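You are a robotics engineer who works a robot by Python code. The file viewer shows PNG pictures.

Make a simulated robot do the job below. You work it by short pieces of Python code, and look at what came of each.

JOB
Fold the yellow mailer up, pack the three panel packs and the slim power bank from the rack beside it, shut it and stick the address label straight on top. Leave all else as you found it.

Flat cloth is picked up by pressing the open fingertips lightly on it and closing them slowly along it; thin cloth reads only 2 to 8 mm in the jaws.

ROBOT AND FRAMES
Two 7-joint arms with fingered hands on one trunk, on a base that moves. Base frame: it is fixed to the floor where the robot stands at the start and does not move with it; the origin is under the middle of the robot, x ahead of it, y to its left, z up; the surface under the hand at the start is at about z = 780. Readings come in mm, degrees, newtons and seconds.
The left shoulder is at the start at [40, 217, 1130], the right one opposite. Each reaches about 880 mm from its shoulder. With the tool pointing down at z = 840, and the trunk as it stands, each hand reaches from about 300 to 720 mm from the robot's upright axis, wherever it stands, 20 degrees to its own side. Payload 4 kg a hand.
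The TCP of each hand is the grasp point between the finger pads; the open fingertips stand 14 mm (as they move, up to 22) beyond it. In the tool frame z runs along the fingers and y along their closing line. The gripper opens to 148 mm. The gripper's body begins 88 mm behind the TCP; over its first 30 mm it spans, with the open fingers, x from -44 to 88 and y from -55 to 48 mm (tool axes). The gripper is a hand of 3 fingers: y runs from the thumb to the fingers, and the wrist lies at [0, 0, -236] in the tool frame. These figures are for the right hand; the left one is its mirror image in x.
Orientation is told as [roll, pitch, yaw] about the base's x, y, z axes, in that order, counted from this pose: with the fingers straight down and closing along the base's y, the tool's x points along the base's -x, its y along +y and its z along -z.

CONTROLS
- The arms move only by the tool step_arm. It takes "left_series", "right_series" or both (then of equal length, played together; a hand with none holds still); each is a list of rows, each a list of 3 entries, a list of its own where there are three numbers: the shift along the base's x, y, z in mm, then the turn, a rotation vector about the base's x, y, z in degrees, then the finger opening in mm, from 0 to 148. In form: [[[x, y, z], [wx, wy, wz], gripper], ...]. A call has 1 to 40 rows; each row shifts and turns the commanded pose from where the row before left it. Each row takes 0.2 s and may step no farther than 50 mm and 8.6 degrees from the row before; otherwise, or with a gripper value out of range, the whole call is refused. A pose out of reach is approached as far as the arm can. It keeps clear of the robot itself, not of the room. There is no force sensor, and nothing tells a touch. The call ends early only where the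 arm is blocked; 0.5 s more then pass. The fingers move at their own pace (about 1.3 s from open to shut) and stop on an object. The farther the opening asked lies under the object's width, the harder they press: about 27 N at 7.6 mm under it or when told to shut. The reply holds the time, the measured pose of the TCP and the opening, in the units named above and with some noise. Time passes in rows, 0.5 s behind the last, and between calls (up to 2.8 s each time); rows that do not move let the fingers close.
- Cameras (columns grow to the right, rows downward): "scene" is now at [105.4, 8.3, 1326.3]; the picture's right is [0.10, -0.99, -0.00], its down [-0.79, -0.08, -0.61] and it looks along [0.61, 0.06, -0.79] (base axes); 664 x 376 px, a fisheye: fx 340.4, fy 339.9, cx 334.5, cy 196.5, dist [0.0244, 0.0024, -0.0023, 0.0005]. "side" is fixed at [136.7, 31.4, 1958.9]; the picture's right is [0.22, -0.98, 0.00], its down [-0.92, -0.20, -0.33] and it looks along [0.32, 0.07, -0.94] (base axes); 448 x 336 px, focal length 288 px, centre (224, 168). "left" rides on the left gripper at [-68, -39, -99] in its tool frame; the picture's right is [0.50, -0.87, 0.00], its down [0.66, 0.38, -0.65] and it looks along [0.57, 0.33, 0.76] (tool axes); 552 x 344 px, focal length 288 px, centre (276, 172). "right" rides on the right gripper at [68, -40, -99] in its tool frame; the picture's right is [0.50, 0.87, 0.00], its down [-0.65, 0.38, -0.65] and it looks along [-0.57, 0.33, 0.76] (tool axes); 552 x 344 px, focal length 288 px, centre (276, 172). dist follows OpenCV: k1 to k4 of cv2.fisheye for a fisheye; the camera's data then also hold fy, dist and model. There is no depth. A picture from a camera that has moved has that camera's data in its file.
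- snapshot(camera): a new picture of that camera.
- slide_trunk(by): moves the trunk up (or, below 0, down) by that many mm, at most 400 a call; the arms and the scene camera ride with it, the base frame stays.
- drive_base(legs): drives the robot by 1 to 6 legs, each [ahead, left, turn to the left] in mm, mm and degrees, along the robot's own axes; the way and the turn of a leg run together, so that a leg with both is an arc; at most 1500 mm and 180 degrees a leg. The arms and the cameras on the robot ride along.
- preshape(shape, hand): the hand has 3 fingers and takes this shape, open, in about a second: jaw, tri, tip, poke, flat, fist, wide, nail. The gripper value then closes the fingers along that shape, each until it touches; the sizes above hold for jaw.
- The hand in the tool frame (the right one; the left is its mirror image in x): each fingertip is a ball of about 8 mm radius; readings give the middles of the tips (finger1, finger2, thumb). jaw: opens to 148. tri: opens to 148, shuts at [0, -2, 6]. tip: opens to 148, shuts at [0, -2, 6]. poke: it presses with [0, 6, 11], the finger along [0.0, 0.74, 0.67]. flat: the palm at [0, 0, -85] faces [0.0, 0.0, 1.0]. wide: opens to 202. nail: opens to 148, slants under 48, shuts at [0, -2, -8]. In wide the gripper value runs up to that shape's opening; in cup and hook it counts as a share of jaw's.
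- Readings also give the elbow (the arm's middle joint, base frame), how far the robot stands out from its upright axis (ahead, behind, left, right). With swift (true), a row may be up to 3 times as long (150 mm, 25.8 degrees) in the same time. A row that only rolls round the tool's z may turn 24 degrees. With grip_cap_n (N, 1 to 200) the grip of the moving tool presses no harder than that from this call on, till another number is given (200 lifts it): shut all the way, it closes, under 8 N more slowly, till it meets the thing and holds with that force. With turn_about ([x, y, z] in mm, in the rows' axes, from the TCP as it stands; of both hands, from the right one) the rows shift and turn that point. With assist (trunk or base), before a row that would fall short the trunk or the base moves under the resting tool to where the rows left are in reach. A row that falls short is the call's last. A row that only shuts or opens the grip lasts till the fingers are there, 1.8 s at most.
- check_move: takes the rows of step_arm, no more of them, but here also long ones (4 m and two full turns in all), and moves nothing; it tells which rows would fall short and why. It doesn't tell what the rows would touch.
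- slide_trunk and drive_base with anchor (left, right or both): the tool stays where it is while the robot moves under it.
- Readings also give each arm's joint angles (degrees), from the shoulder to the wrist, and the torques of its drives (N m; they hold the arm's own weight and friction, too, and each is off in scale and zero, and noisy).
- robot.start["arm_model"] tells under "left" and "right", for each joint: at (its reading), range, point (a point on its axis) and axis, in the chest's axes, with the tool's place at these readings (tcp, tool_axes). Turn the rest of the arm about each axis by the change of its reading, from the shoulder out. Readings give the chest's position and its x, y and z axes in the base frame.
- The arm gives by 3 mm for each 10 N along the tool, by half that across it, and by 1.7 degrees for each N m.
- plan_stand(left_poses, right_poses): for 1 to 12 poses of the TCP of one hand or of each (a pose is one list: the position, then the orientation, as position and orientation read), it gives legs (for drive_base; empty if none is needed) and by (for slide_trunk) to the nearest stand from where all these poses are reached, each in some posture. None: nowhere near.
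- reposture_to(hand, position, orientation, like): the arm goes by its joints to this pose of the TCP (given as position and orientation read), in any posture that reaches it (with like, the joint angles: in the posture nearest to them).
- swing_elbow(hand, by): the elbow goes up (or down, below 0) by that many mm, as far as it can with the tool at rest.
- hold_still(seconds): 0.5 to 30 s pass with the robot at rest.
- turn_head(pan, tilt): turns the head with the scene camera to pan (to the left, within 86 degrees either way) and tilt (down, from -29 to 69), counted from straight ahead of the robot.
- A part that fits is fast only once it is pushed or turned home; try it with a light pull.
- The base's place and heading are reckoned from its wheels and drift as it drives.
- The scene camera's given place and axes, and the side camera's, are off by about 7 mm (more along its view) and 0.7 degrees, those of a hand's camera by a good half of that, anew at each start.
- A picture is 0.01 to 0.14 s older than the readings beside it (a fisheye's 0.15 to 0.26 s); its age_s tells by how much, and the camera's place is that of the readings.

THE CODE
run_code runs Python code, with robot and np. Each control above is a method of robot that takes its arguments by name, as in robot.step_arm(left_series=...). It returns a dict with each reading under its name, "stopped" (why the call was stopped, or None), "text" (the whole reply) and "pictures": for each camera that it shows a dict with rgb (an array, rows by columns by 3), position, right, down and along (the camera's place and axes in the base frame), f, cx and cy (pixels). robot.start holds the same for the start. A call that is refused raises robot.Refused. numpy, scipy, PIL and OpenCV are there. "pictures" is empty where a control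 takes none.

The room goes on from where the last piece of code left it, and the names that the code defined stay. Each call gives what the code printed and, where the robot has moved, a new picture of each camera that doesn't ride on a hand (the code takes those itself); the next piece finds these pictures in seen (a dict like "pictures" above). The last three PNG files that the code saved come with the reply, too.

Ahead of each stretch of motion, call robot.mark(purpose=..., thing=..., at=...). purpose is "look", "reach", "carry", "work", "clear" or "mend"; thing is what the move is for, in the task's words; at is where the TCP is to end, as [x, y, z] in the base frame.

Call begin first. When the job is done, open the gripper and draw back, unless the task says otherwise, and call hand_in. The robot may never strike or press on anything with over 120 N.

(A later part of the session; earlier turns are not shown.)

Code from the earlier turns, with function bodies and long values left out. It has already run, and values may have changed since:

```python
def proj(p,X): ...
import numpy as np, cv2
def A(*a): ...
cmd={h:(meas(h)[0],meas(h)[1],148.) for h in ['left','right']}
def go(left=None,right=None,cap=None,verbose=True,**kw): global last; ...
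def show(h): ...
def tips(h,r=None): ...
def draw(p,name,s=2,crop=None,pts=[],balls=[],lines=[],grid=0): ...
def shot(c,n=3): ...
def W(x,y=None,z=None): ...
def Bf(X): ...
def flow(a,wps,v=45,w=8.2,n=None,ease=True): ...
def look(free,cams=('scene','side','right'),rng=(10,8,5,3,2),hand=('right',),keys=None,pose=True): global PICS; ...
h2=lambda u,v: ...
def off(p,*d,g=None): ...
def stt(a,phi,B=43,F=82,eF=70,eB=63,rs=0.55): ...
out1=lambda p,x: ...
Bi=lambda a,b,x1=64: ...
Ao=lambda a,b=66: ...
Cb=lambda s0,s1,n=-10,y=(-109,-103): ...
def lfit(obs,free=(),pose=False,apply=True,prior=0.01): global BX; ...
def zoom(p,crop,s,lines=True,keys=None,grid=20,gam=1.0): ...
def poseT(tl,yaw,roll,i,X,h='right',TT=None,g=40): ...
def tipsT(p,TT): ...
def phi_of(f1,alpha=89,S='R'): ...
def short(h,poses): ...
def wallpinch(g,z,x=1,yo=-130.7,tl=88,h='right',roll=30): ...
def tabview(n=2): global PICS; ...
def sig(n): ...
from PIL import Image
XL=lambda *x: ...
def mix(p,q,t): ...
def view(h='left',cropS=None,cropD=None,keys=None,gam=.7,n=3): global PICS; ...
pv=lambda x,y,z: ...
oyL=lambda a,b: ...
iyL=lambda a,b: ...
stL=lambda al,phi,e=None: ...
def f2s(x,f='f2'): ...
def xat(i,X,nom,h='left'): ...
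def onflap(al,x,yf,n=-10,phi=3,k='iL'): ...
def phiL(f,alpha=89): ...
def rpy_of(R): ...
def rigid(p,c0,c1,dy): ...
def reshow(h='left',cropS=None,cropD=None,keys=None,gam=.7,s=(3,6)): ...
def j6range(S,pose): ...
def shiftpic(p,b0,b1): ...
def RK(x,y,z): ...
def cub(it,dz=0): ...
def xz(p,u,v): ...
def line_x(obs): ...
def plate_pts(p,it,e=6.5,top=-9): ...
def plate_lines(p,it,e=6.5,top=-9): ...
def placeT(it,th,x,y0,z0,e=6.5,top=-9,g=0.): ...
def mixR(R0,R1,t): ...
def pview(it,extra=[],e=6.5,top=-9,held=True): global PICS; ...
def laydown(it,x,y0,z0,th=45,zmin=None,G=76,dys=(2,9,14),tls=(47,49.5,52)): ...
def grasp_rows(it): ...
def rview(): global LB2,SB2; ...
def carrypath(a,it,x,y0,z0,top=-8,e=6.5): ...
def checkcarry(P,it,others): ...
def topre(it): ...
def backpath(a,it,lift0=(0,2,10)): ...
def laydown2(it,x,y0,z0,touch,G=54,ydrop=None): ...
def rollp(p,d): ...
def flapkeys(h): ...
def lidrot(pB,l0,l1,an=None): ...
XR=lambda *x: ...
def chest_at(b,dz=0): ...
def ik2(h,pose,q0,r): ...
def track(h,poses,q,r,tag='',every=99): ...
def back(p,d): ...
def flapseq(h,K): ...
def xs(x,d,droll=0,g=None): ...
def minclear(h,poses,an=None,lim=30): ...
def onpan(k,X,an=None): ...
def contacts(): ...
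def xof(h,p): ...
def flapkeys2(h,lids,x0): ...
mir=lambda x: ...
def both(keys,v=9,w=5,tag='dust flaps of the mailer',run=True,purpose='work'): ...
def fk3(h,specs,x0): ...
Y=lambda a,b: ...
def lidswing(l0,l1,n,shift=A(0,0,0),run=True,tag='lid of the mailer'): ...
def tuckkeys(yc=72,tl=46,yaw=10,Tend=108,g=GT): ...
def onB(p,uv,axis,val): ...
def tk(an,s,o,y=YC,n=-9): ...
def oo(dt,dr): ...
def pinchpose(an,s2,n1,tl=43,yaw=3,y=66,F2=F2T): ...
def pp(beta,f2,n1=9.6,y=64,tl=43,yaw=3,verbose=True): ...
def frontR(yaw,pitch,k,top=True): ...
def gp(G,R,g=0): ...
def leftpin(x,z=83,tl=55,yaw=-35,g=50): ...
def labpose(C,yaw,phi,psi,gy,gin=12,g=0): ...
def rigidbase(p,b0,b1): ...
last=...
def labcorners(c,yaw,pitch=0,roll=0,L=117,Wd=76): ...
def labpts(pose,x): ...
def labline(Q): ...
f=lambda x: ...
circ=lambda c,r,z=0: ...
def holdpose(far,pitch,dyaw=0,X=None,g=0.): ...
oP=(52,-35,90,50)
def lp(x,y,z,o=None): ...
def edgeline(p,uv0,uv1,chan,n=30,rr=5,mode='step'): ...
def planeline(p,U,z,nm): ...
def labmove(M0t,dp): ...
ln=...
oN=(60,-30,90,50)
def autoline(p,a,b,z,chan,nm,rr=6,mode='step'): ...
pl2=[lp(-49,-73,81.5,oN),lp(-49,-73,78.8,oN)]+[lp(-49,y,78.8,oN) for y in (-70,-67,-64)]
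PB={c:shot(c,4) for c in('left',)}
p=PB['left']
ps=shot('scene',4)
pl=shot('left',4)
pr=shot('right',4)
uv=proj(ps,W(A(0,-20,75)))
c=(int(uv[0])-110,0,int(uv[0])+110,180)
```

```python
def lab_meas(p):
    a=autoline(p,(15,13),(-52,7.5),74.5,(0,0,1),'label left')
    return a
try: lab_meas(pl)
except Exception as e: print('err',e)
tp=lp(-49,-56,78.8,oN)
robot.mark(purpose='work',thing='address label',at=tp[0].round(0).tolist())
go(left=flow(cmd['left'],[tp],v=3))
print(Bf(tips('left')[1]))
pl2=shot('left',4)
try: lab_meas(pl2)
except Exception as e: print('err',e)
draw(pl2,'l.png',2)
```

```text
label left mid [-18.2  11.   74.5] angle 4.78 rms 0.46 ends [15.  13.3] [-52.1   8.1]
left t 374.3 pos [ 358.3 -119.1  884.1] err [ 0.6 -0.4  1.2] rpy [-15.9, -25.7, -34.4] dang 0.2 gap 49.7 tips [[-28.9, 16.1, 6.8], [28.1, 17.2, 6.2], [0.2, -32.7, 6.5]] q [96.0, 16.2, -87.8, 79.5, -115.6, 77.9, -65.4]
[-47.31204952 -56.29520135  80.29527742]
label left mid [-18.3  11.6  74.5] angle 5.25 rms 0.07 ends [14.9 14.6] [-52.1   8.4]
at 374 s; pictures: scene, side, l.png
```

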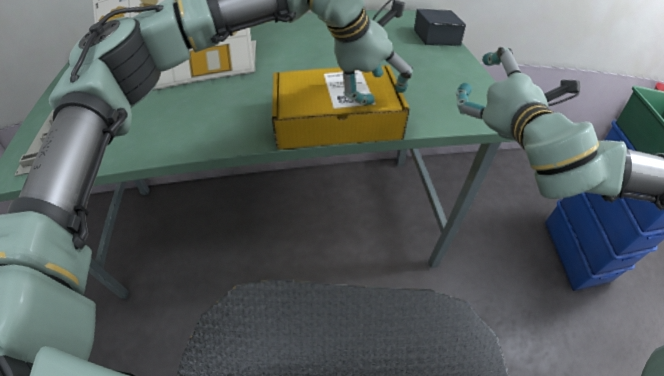

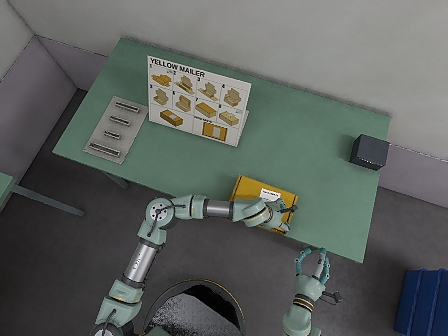

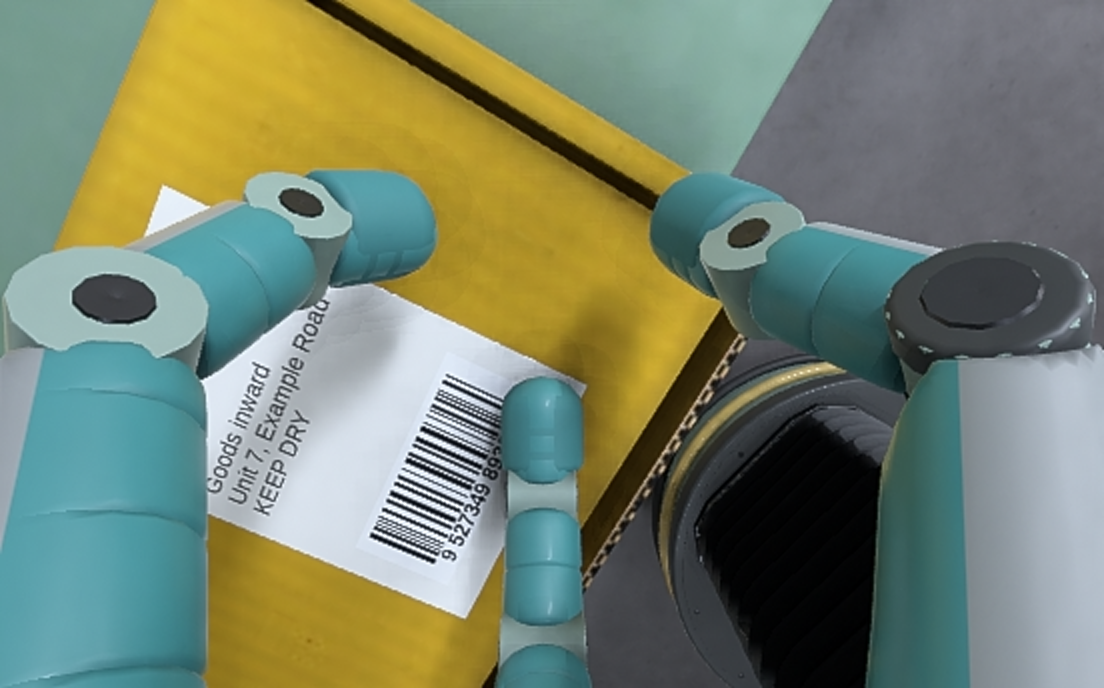

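```python
def rect(p,z=74.5,s=4,xr=(-90,90),yr=(-125,60)):
    xs=np.arange(xr[1],xr[0],-1/s); ys=np.arange(yr[1],yr[0],-1/s)
    Xg,Yg=np.meshgrid(xs,ys,indexing='ij')
    P=np.stack([Xg.ravel(),Yg.ravel(),np.full(Xg.size,z)],1)
    o=W(A(0,0,0)); M=np.array([W(A(1,0,0))-o,W(A(0,1,0))-o,W(A(0,0,1))-o])
    uv=proj(p,P@M+o).reshape(*Xg.shape,2).astype(np.float32)
    return cv2.remap(np.asarray(p['rgb']),uv[...,0]-.5,uv[...,1]-.5,cv2.INTER_CUBIC)
im=rect(pl2); Image.fromarray(im).save('l.png')
for args in [((15,14),(-52,8.4),74.5,(0,0,1),'label left'),((-5,-63),(-36,-66),74,(0,0,1),'label right'),((-57,5),(-59,-25),73.5,(0,0,1),'label near')]:
    try: autoline(pl2,*args)
    except Exception as e: print('err',e)
```

```text
label left mid [-18.2  11.6  74.5] angle 5.25 rms 0.07 ends [15.  14.6] [-52.    8.4]
label right mid [-20.4 -64.3  74. ] angle 4.23 rms 0.07 ends [ -5.  -63.2] [-36.1 -65.3]
label near mid [-58.9 -10.   73.5] angle 6.67 rms 0.46 ends [-60.1   5.5] [-57.3 -25.2]
at 374 s; pictures: l.png
```

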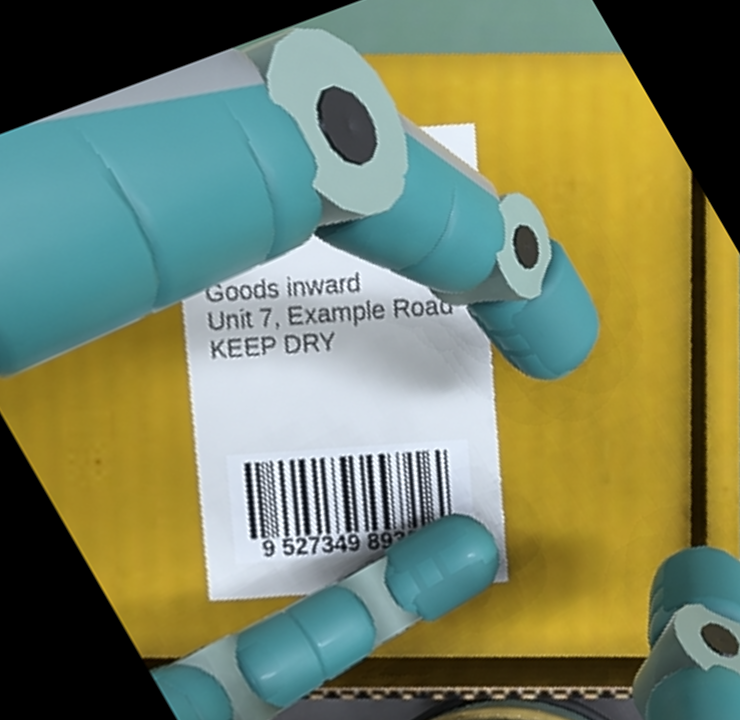

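```python
print([Bf(t).round(1) for t in tips('left')])
w1=flow(cmd['left'],[lp(-48.5,-46,76.5,oN),lp(-47,-29,76,oN)],v=6)
w2=flow(w1[-1],[lp(-20,-26,76.6,oN),lp(15,-24,77.4,oN),lp(48,-22,78.2,oN)],v=6)
print(len(w1),len(w2)); print(short('left',w1+w2))
q=track('left',w1+w2,last['left_joint angles'],last,every=6)
print([k for k in last.keys()])
print(last['left_torques'] if 'left_torques' in last else None)
```

```text
[array([ -1.7, -80.3, 104.8]), array([-47.3, -56.3,  80.3]), array([ -51.4, -108. ,  104.5])]
5 16
every row is in reach
  left  5 [95, 20, -88, 80, -114, 77, -68] err 0 step 2 elb [249, 285, 1059]
  left  11 [95, 17, -87, 70, -111, 77, -77] err 0 step 2 elb [248, 269, 1058]
  left  17 [94, 13, -87, 56, -108, 78, -88] err 0 step 2 elb [244, 244, 1057]
  left  20 [94, 11, -86, 48, -106, 79, -94] err 0 step 3 elb [240, 227, 1057]
['stopped', 'text', 'time_s', 'left_position', 'left_orientation', 'left_finger_gap', 'left_shape', 'left_fingertips', 'left_joint angles', 'left_joint torques', 'left_elbow', 'right_position', 'right_orientation', 'right_finger_gap', 'right_shape', 'right_fingertips', 'right_joint angles', 'right_joint torques', 'right_elbow', "left joints allow a turn about the tool's z of", 'trunk travel left (down, up)', 'robot x, y, heading', 'stands out', 'chest position', 'chest axes', 'head pan, tilt', 'pictures']
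None
at 374 s; pictures: scene, side
```

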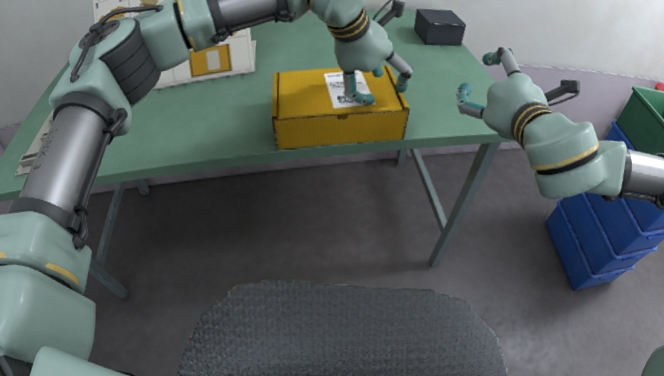

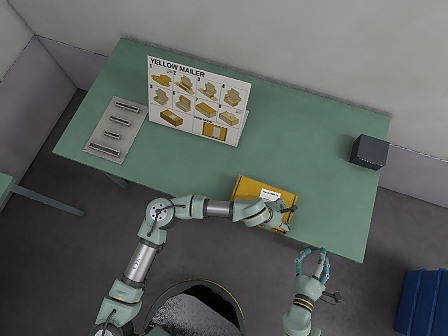

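```python
tq0=np.array(last['left_joint torques'])
robot.mark(purpose='work',thing='address label',at=w1[-1][0].round(0).tolist())
go(left=w1+[w1[-1]])
print([Bf(t).round(1) for t in tips('left')], np.array(last['left_joint torques'])-tq0)
pl3=shot('left',3); Image.fromarray(rect(pl3)).save('l.png')
```

```text
left t 375.9 pos [364.5 -93.1 884.4] err [ 1.1 -0.9  4.3] rpy [-15.9, -25.7, -34.4] dang 0.2 gap 49.1 tips [[-28.9, 16.1, 6.8], [27.5, 14.4, 6.0], [0.2, -32.7, 6.5]] q [95.9, 20.2, -87.7, 82.9, -115.2, 77.7, -66.0]
[array([  0.8, -53.7, 105.1]), array([-45.9, -32.1,  81.7]), array([-48.8, -81.3, 104.8])] [-1.46  0.7  -1.81 -0.56 -0.08  0.26 -0.06]
at 376 s; pictures: scene, side, l.png
```

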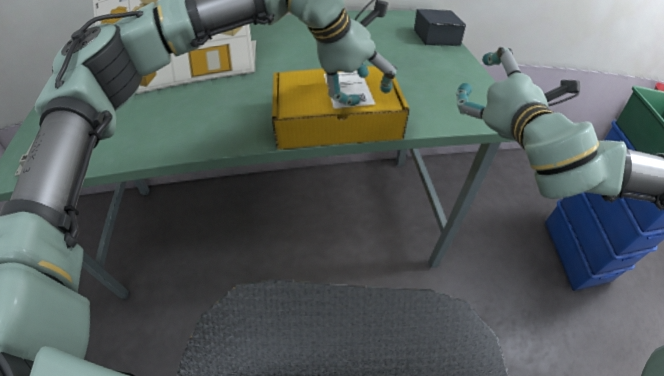

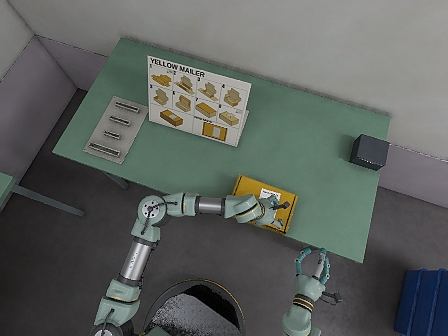

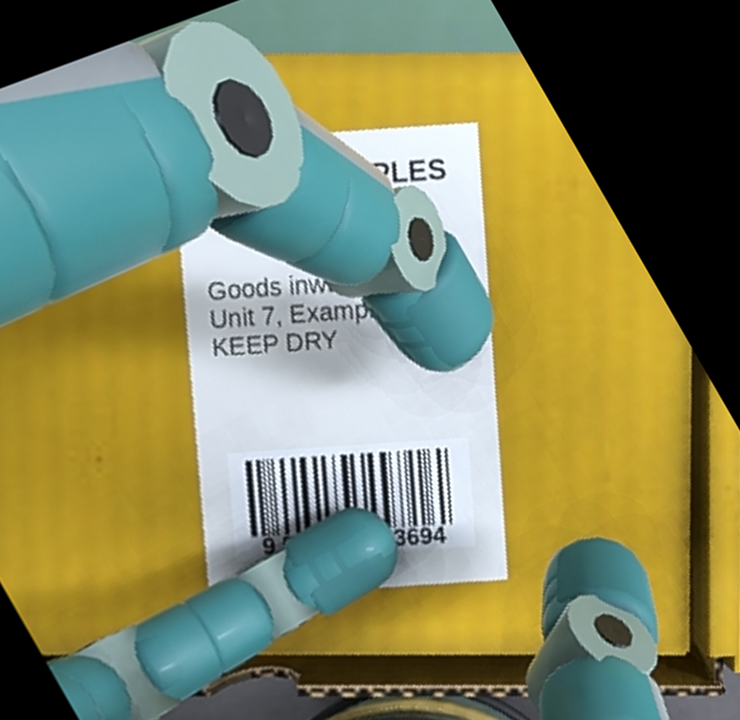

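```python
w2=flow(cmd['left'],[lp(-20,-25,77.2,(57,-32,90,50)),lp(15,-23,78,(54,-34,90,50)),lp(47,-21,78.6,oP)],v=6)
print(short('left',w2))
robot.mark(purpose='work',thing='address label',at=w2[-1][0].round(0).tolist())
go(left=w2+[w2[-1]])
print([Bf(t).round(1) for t in tips('left')], np.array(last['left_joint torques'])-tq0)
pl4=shot('left',3); Image.fromarray(rect(pl4)).save('l.png'); draw(pl4,'l2.png',2)
```

```text
every row is in reach
left t 379.5 pos [456.5 -94.2 890.8] err [-1.7 -0.7  4.7] rpy [-21.1, -31.7, -27.1] dang 0.6 gap 49.5 tips [[-28.9, 16.1, 6.8], [27.6, 15.7, 6.5], [0.2, -32.7, 6.5]] q [92.6, 18.3, -84.1, 64.7, -112.0, 69.9, -75.9]
[array([ 91.8, -38.7, 113.7]), array([ 46.1, -23.2,  84.3]), array([ 44.7, -70.5, 113.6])] [-2.25  0.93 -2.26 -0.09 -0.7  -0.4  -0.04]
at 380 s; pictures: scene, side, l.png, l2.png
```

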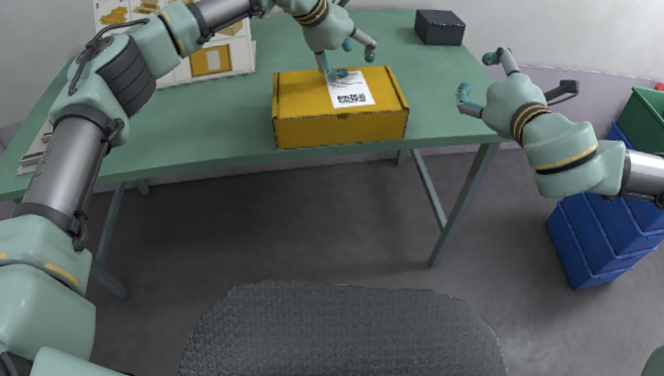

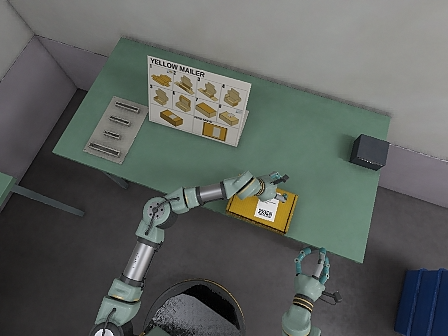

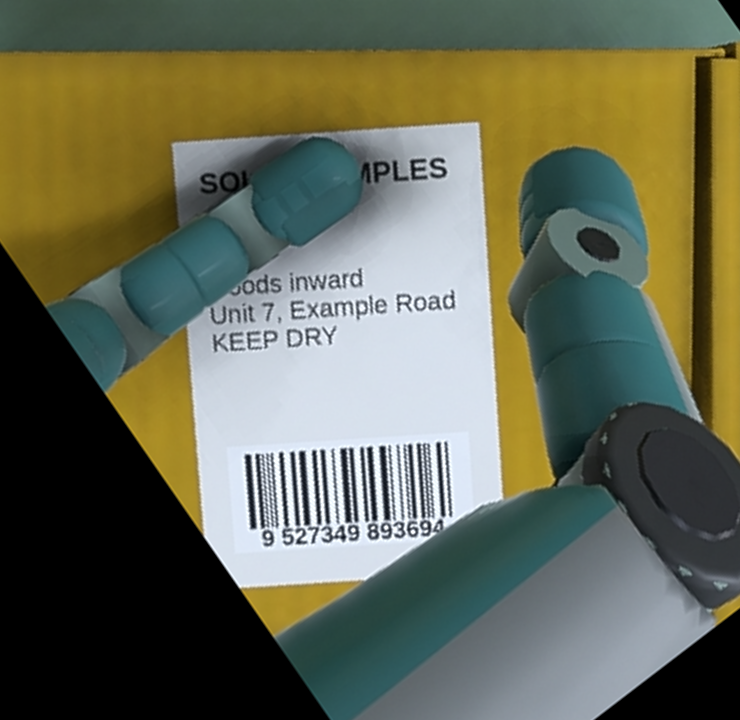

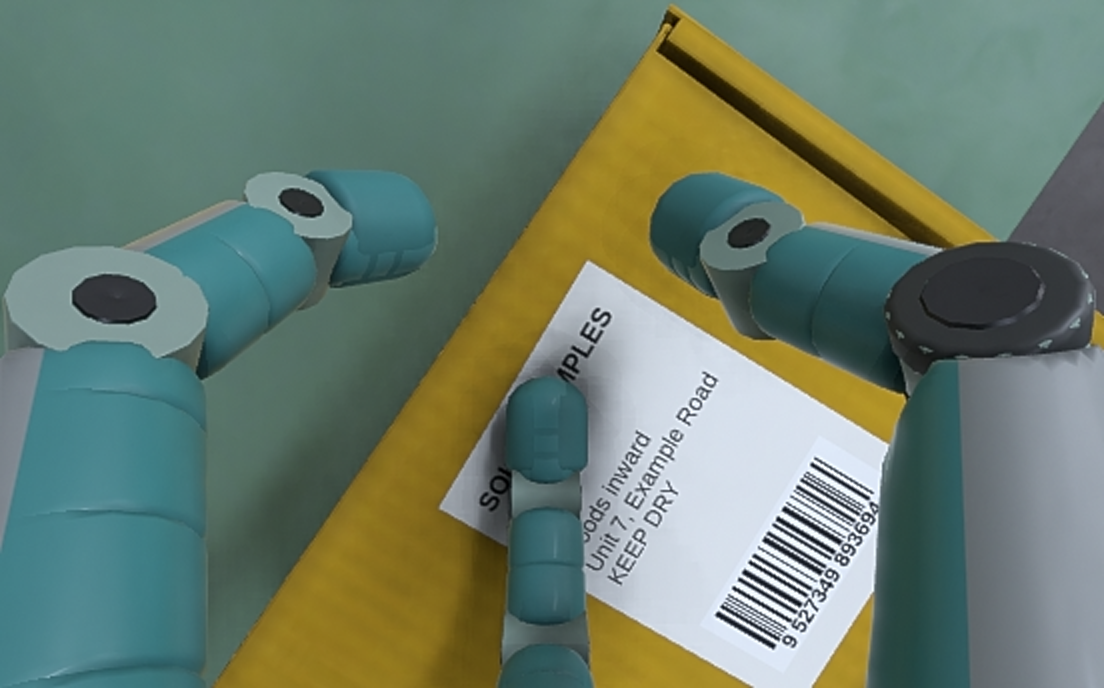

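```python
c0=cmd['left']
wl=flow(c0,[off(c0,0,0,30),off(c0,-45,25,85,g=100),off(c0,-150,110,125,g=148)],v=38)
wr=flow(cmd['right'],[(cmd['right'][0],cmd['right'][1],148)],n=len(wl))
print(len(wl),len(wr),wl[-1][0].round(0),Bf(wl[-1][0]).round(0),[Bf(p[0]).round(0).tolist()+[round(p[2])] for p in wl])
print(short('left',wl)); q=track('left',wl,last['left_joint angles'],last,every=2)
print(Bf(cmd['right'][0]).round(0))
```

```text
7 7 [ 325.   36. 1011.] [-90.  71. 229.] [[59.0, -39.0, 140.0, 54], [41.0, -29.0, 168.0, 77], [15.0, -15.0, 189.0, 100], [-11.0, 3.0, 205.0, 113], [-37.0, 24.0, 218.0, 125], [-64.0, 47.0, 226.0, 137], [-90.0, 71.0, 229.0, 148]]
every row is in reach
  left  1 [98, 20, -84, 68, -111, 75, -75] err 0 step 6 elb [246, 290, 1080]
  left  3 [102, 29, -83, 85, -112, 79, -67] err 0 step 9 elb [241, 344, 1102]
  left  5 [105, 37, -82, 99, -112, 83, -61] err 0 step 9 elb [229, 401, 1114]
  left  6 [106, 42, -81, 107, -112, 84, -59] err 0 step 9 elb [220, 430, 1114]
[-125. -230.  165.]
at 380 s; pictures: scene, side
```

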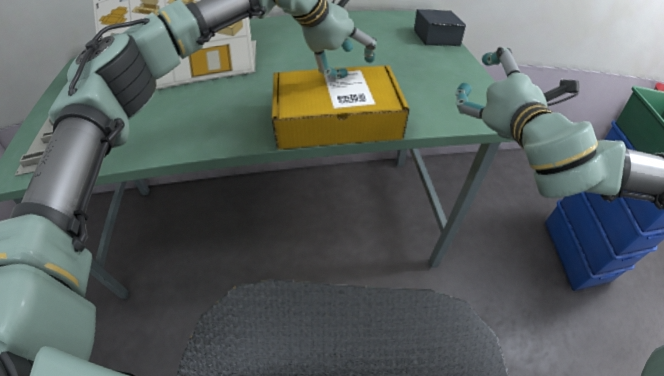

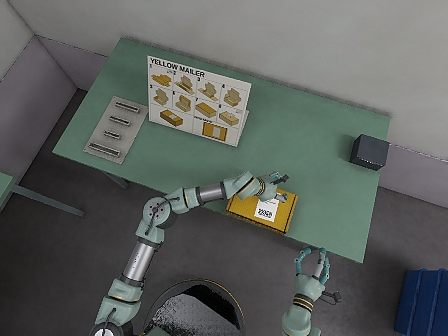

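```python
robot.mark(purpose='clear',thing='address label',at=wl[-1][0].round(0).tolist())
go(left=wl,right=wr)
ps=shot('scene',5); pl5=shot('left',3); pr5=shot('right',4)
draw(ps,'s.png',5,(255,40,430,170))
draw(pl5,'l.png',2); draw(pr5,'r.png',2)
```

```text
left t 381.5 pos [ 325.    35.1 1011.4] err [ 0.1 -1.2  0.3] rpy [-21.2, -32.1, -27.0] dang 0.2 gap 141.3 tips [[-71.6, 41.1, 6.1], [71.6, 40.8, 6.6], [-0.6, -80.7, 7.0]] q [105.9, 42.0, -79.2, 108.0, -113.1, 85.5, -58.4]
right t 381.5 pos [ 248.8 -255.2  947.5] err [0.3 1.2 0.5] rpy [-76.1, -0.1, 76.0] dang 0.1 gap 143.1 tips [[71.5, 40.5, 6.1], [-71.6, 41.7, 5.9], [0.2, -80.7, 6.4]] q [89.7, 53.5, -94.7, 137.4, 37.3, -93.0, -61.7]
at 381 s; pictures: scene, side, s.png, l.png, r.png
```

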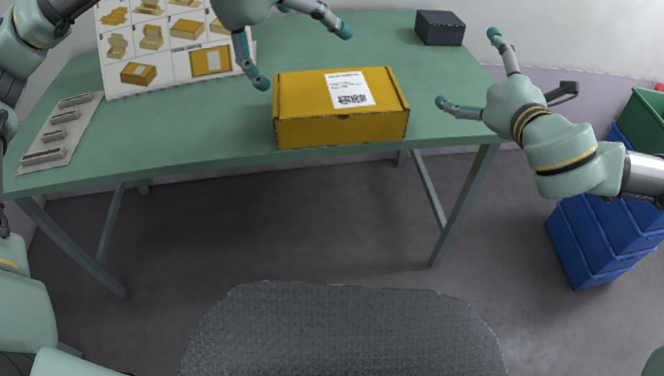

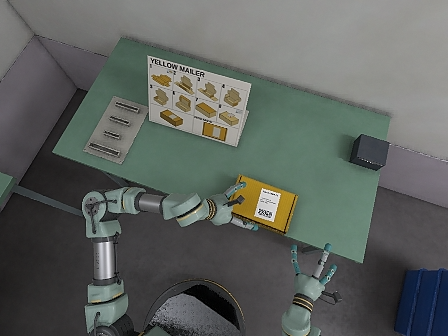

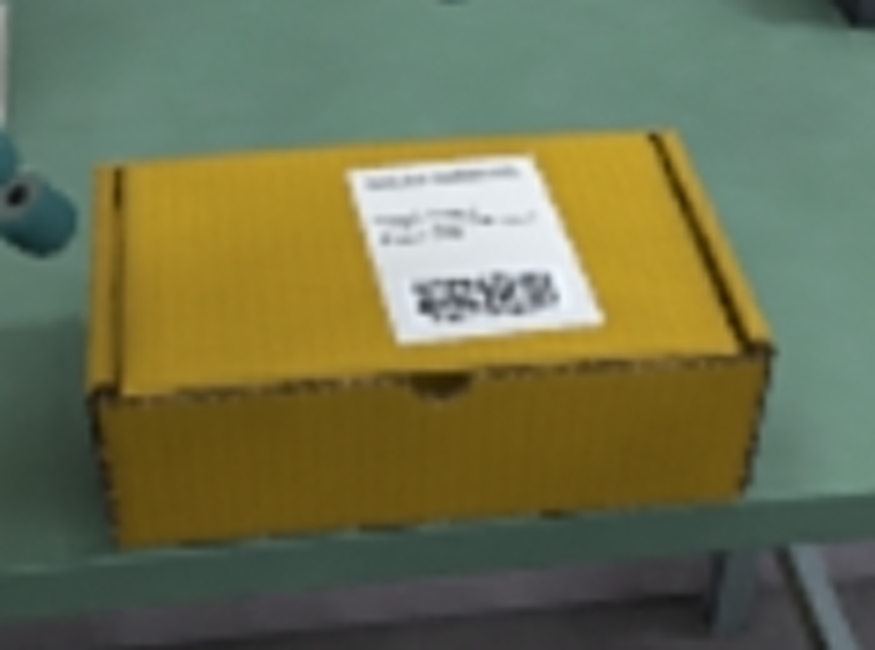

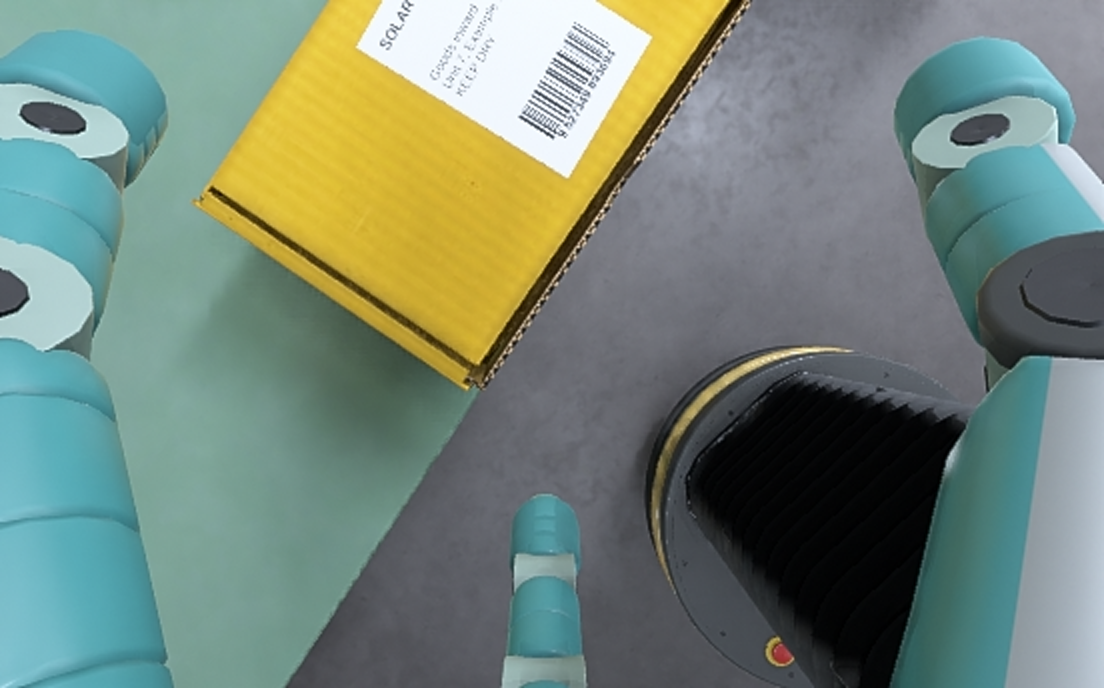

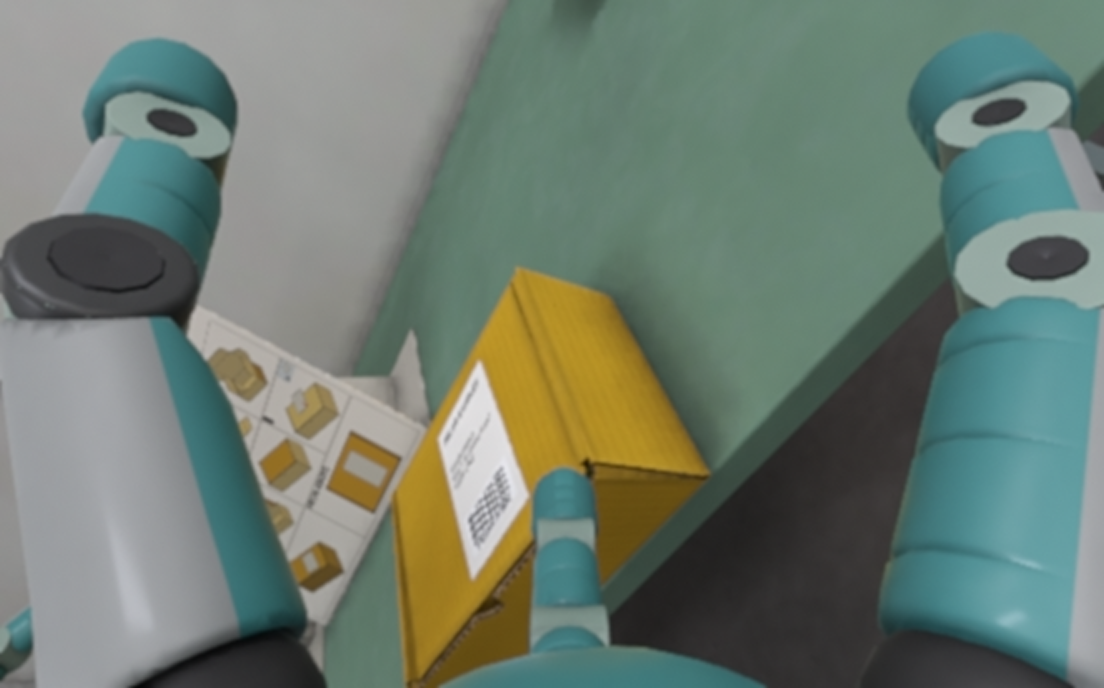

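```python
pl6=shot('left',4); pr6=shot('right',4); pd6=shot('side',5)
im=rect(pl6,xr=(-95,90),yr=(-100,125)); Image.fromarray(im).save('l.png')
for args in [((50,16.5),(-50,8.6),74.5,(0,0,1),'label left'),((-59,4),(-56,-60),73.5,(0,0,1),'label near'),((76,95),(76,40),75,(1,0,-1),'lid back')]:
    try: autoline(pl6,*args)
    except Exception as e: print('err',e)
a=np.asarray(robot.start['pictures']['side']['rgb']); b=pd6['raw']['rgb']
Image.fromarray(cv2.resize(np.vstack([a[20:290,30:420],b[20:290,30:420]]),None,fx=2.2,fy=2.2,interpolation=cv2.INTER_CUBIC)).save('s.png')
draw(pr6,'r.png',4,(180,120,370,344))
```

```text
label left mid [ 0.1 12.5 74.5] angle 3.44 rms 0.12 ends [50.1 15.3] [-50.1   9.4]
label near mid [-56.7 -28.   73.5] angle 3.74 rms 0.09 ends [-58.8   4. ] [-54.5 -59.9]
lid back mid [77.4 67.5 75. ] angle 0.31 rms 0.03 ends [77.3 95. ] [77.5 40. ]
at 381 s; pictures: l.png, s.png, r.png
```

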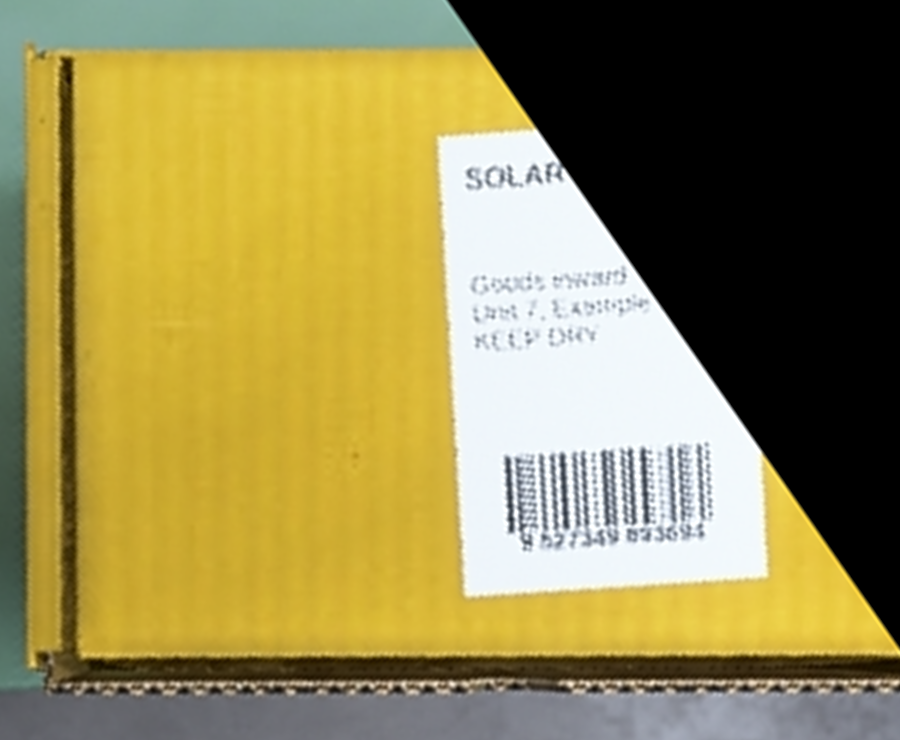

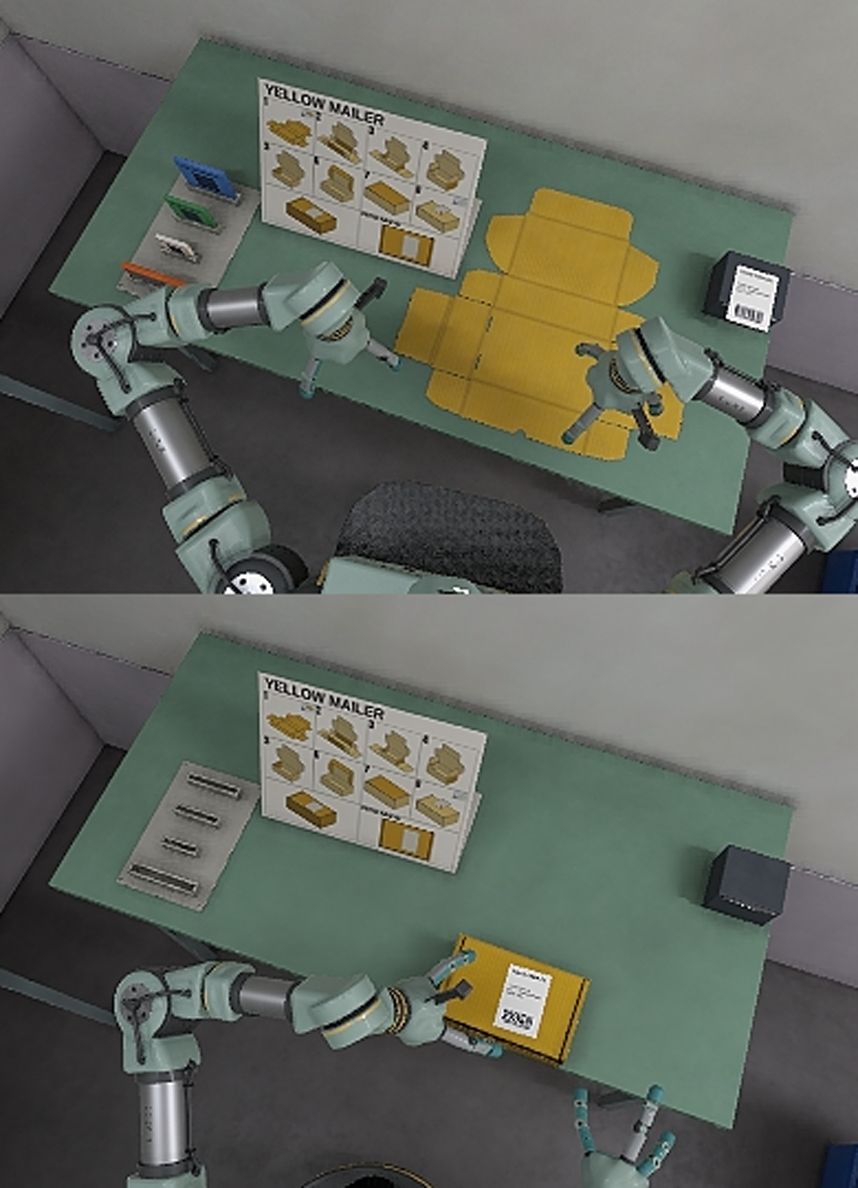

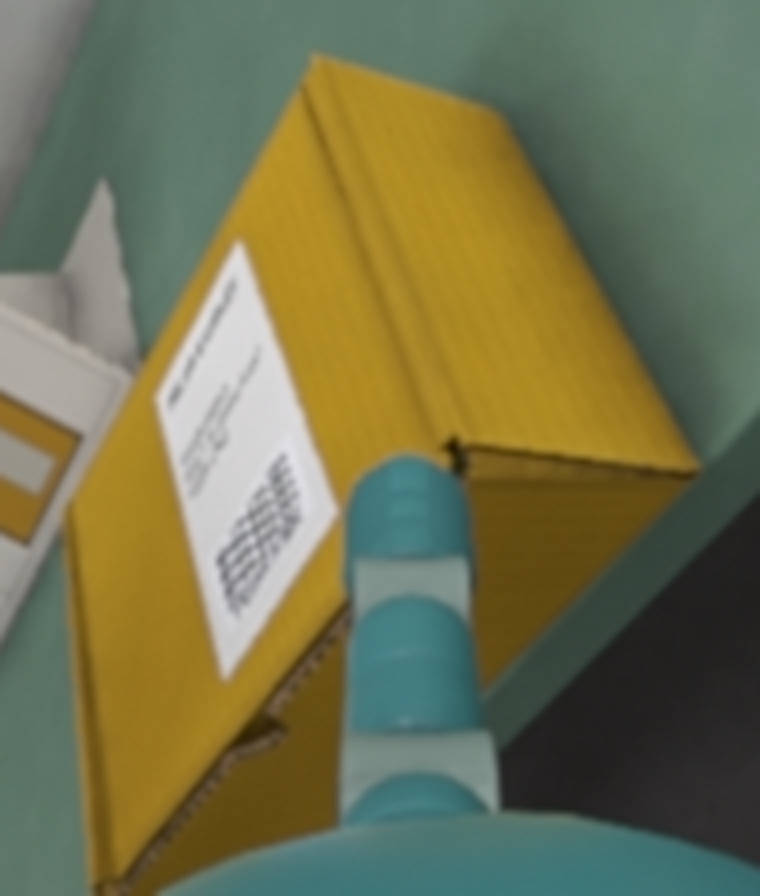

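Request:
hand_in()

```text
Handed in.
```

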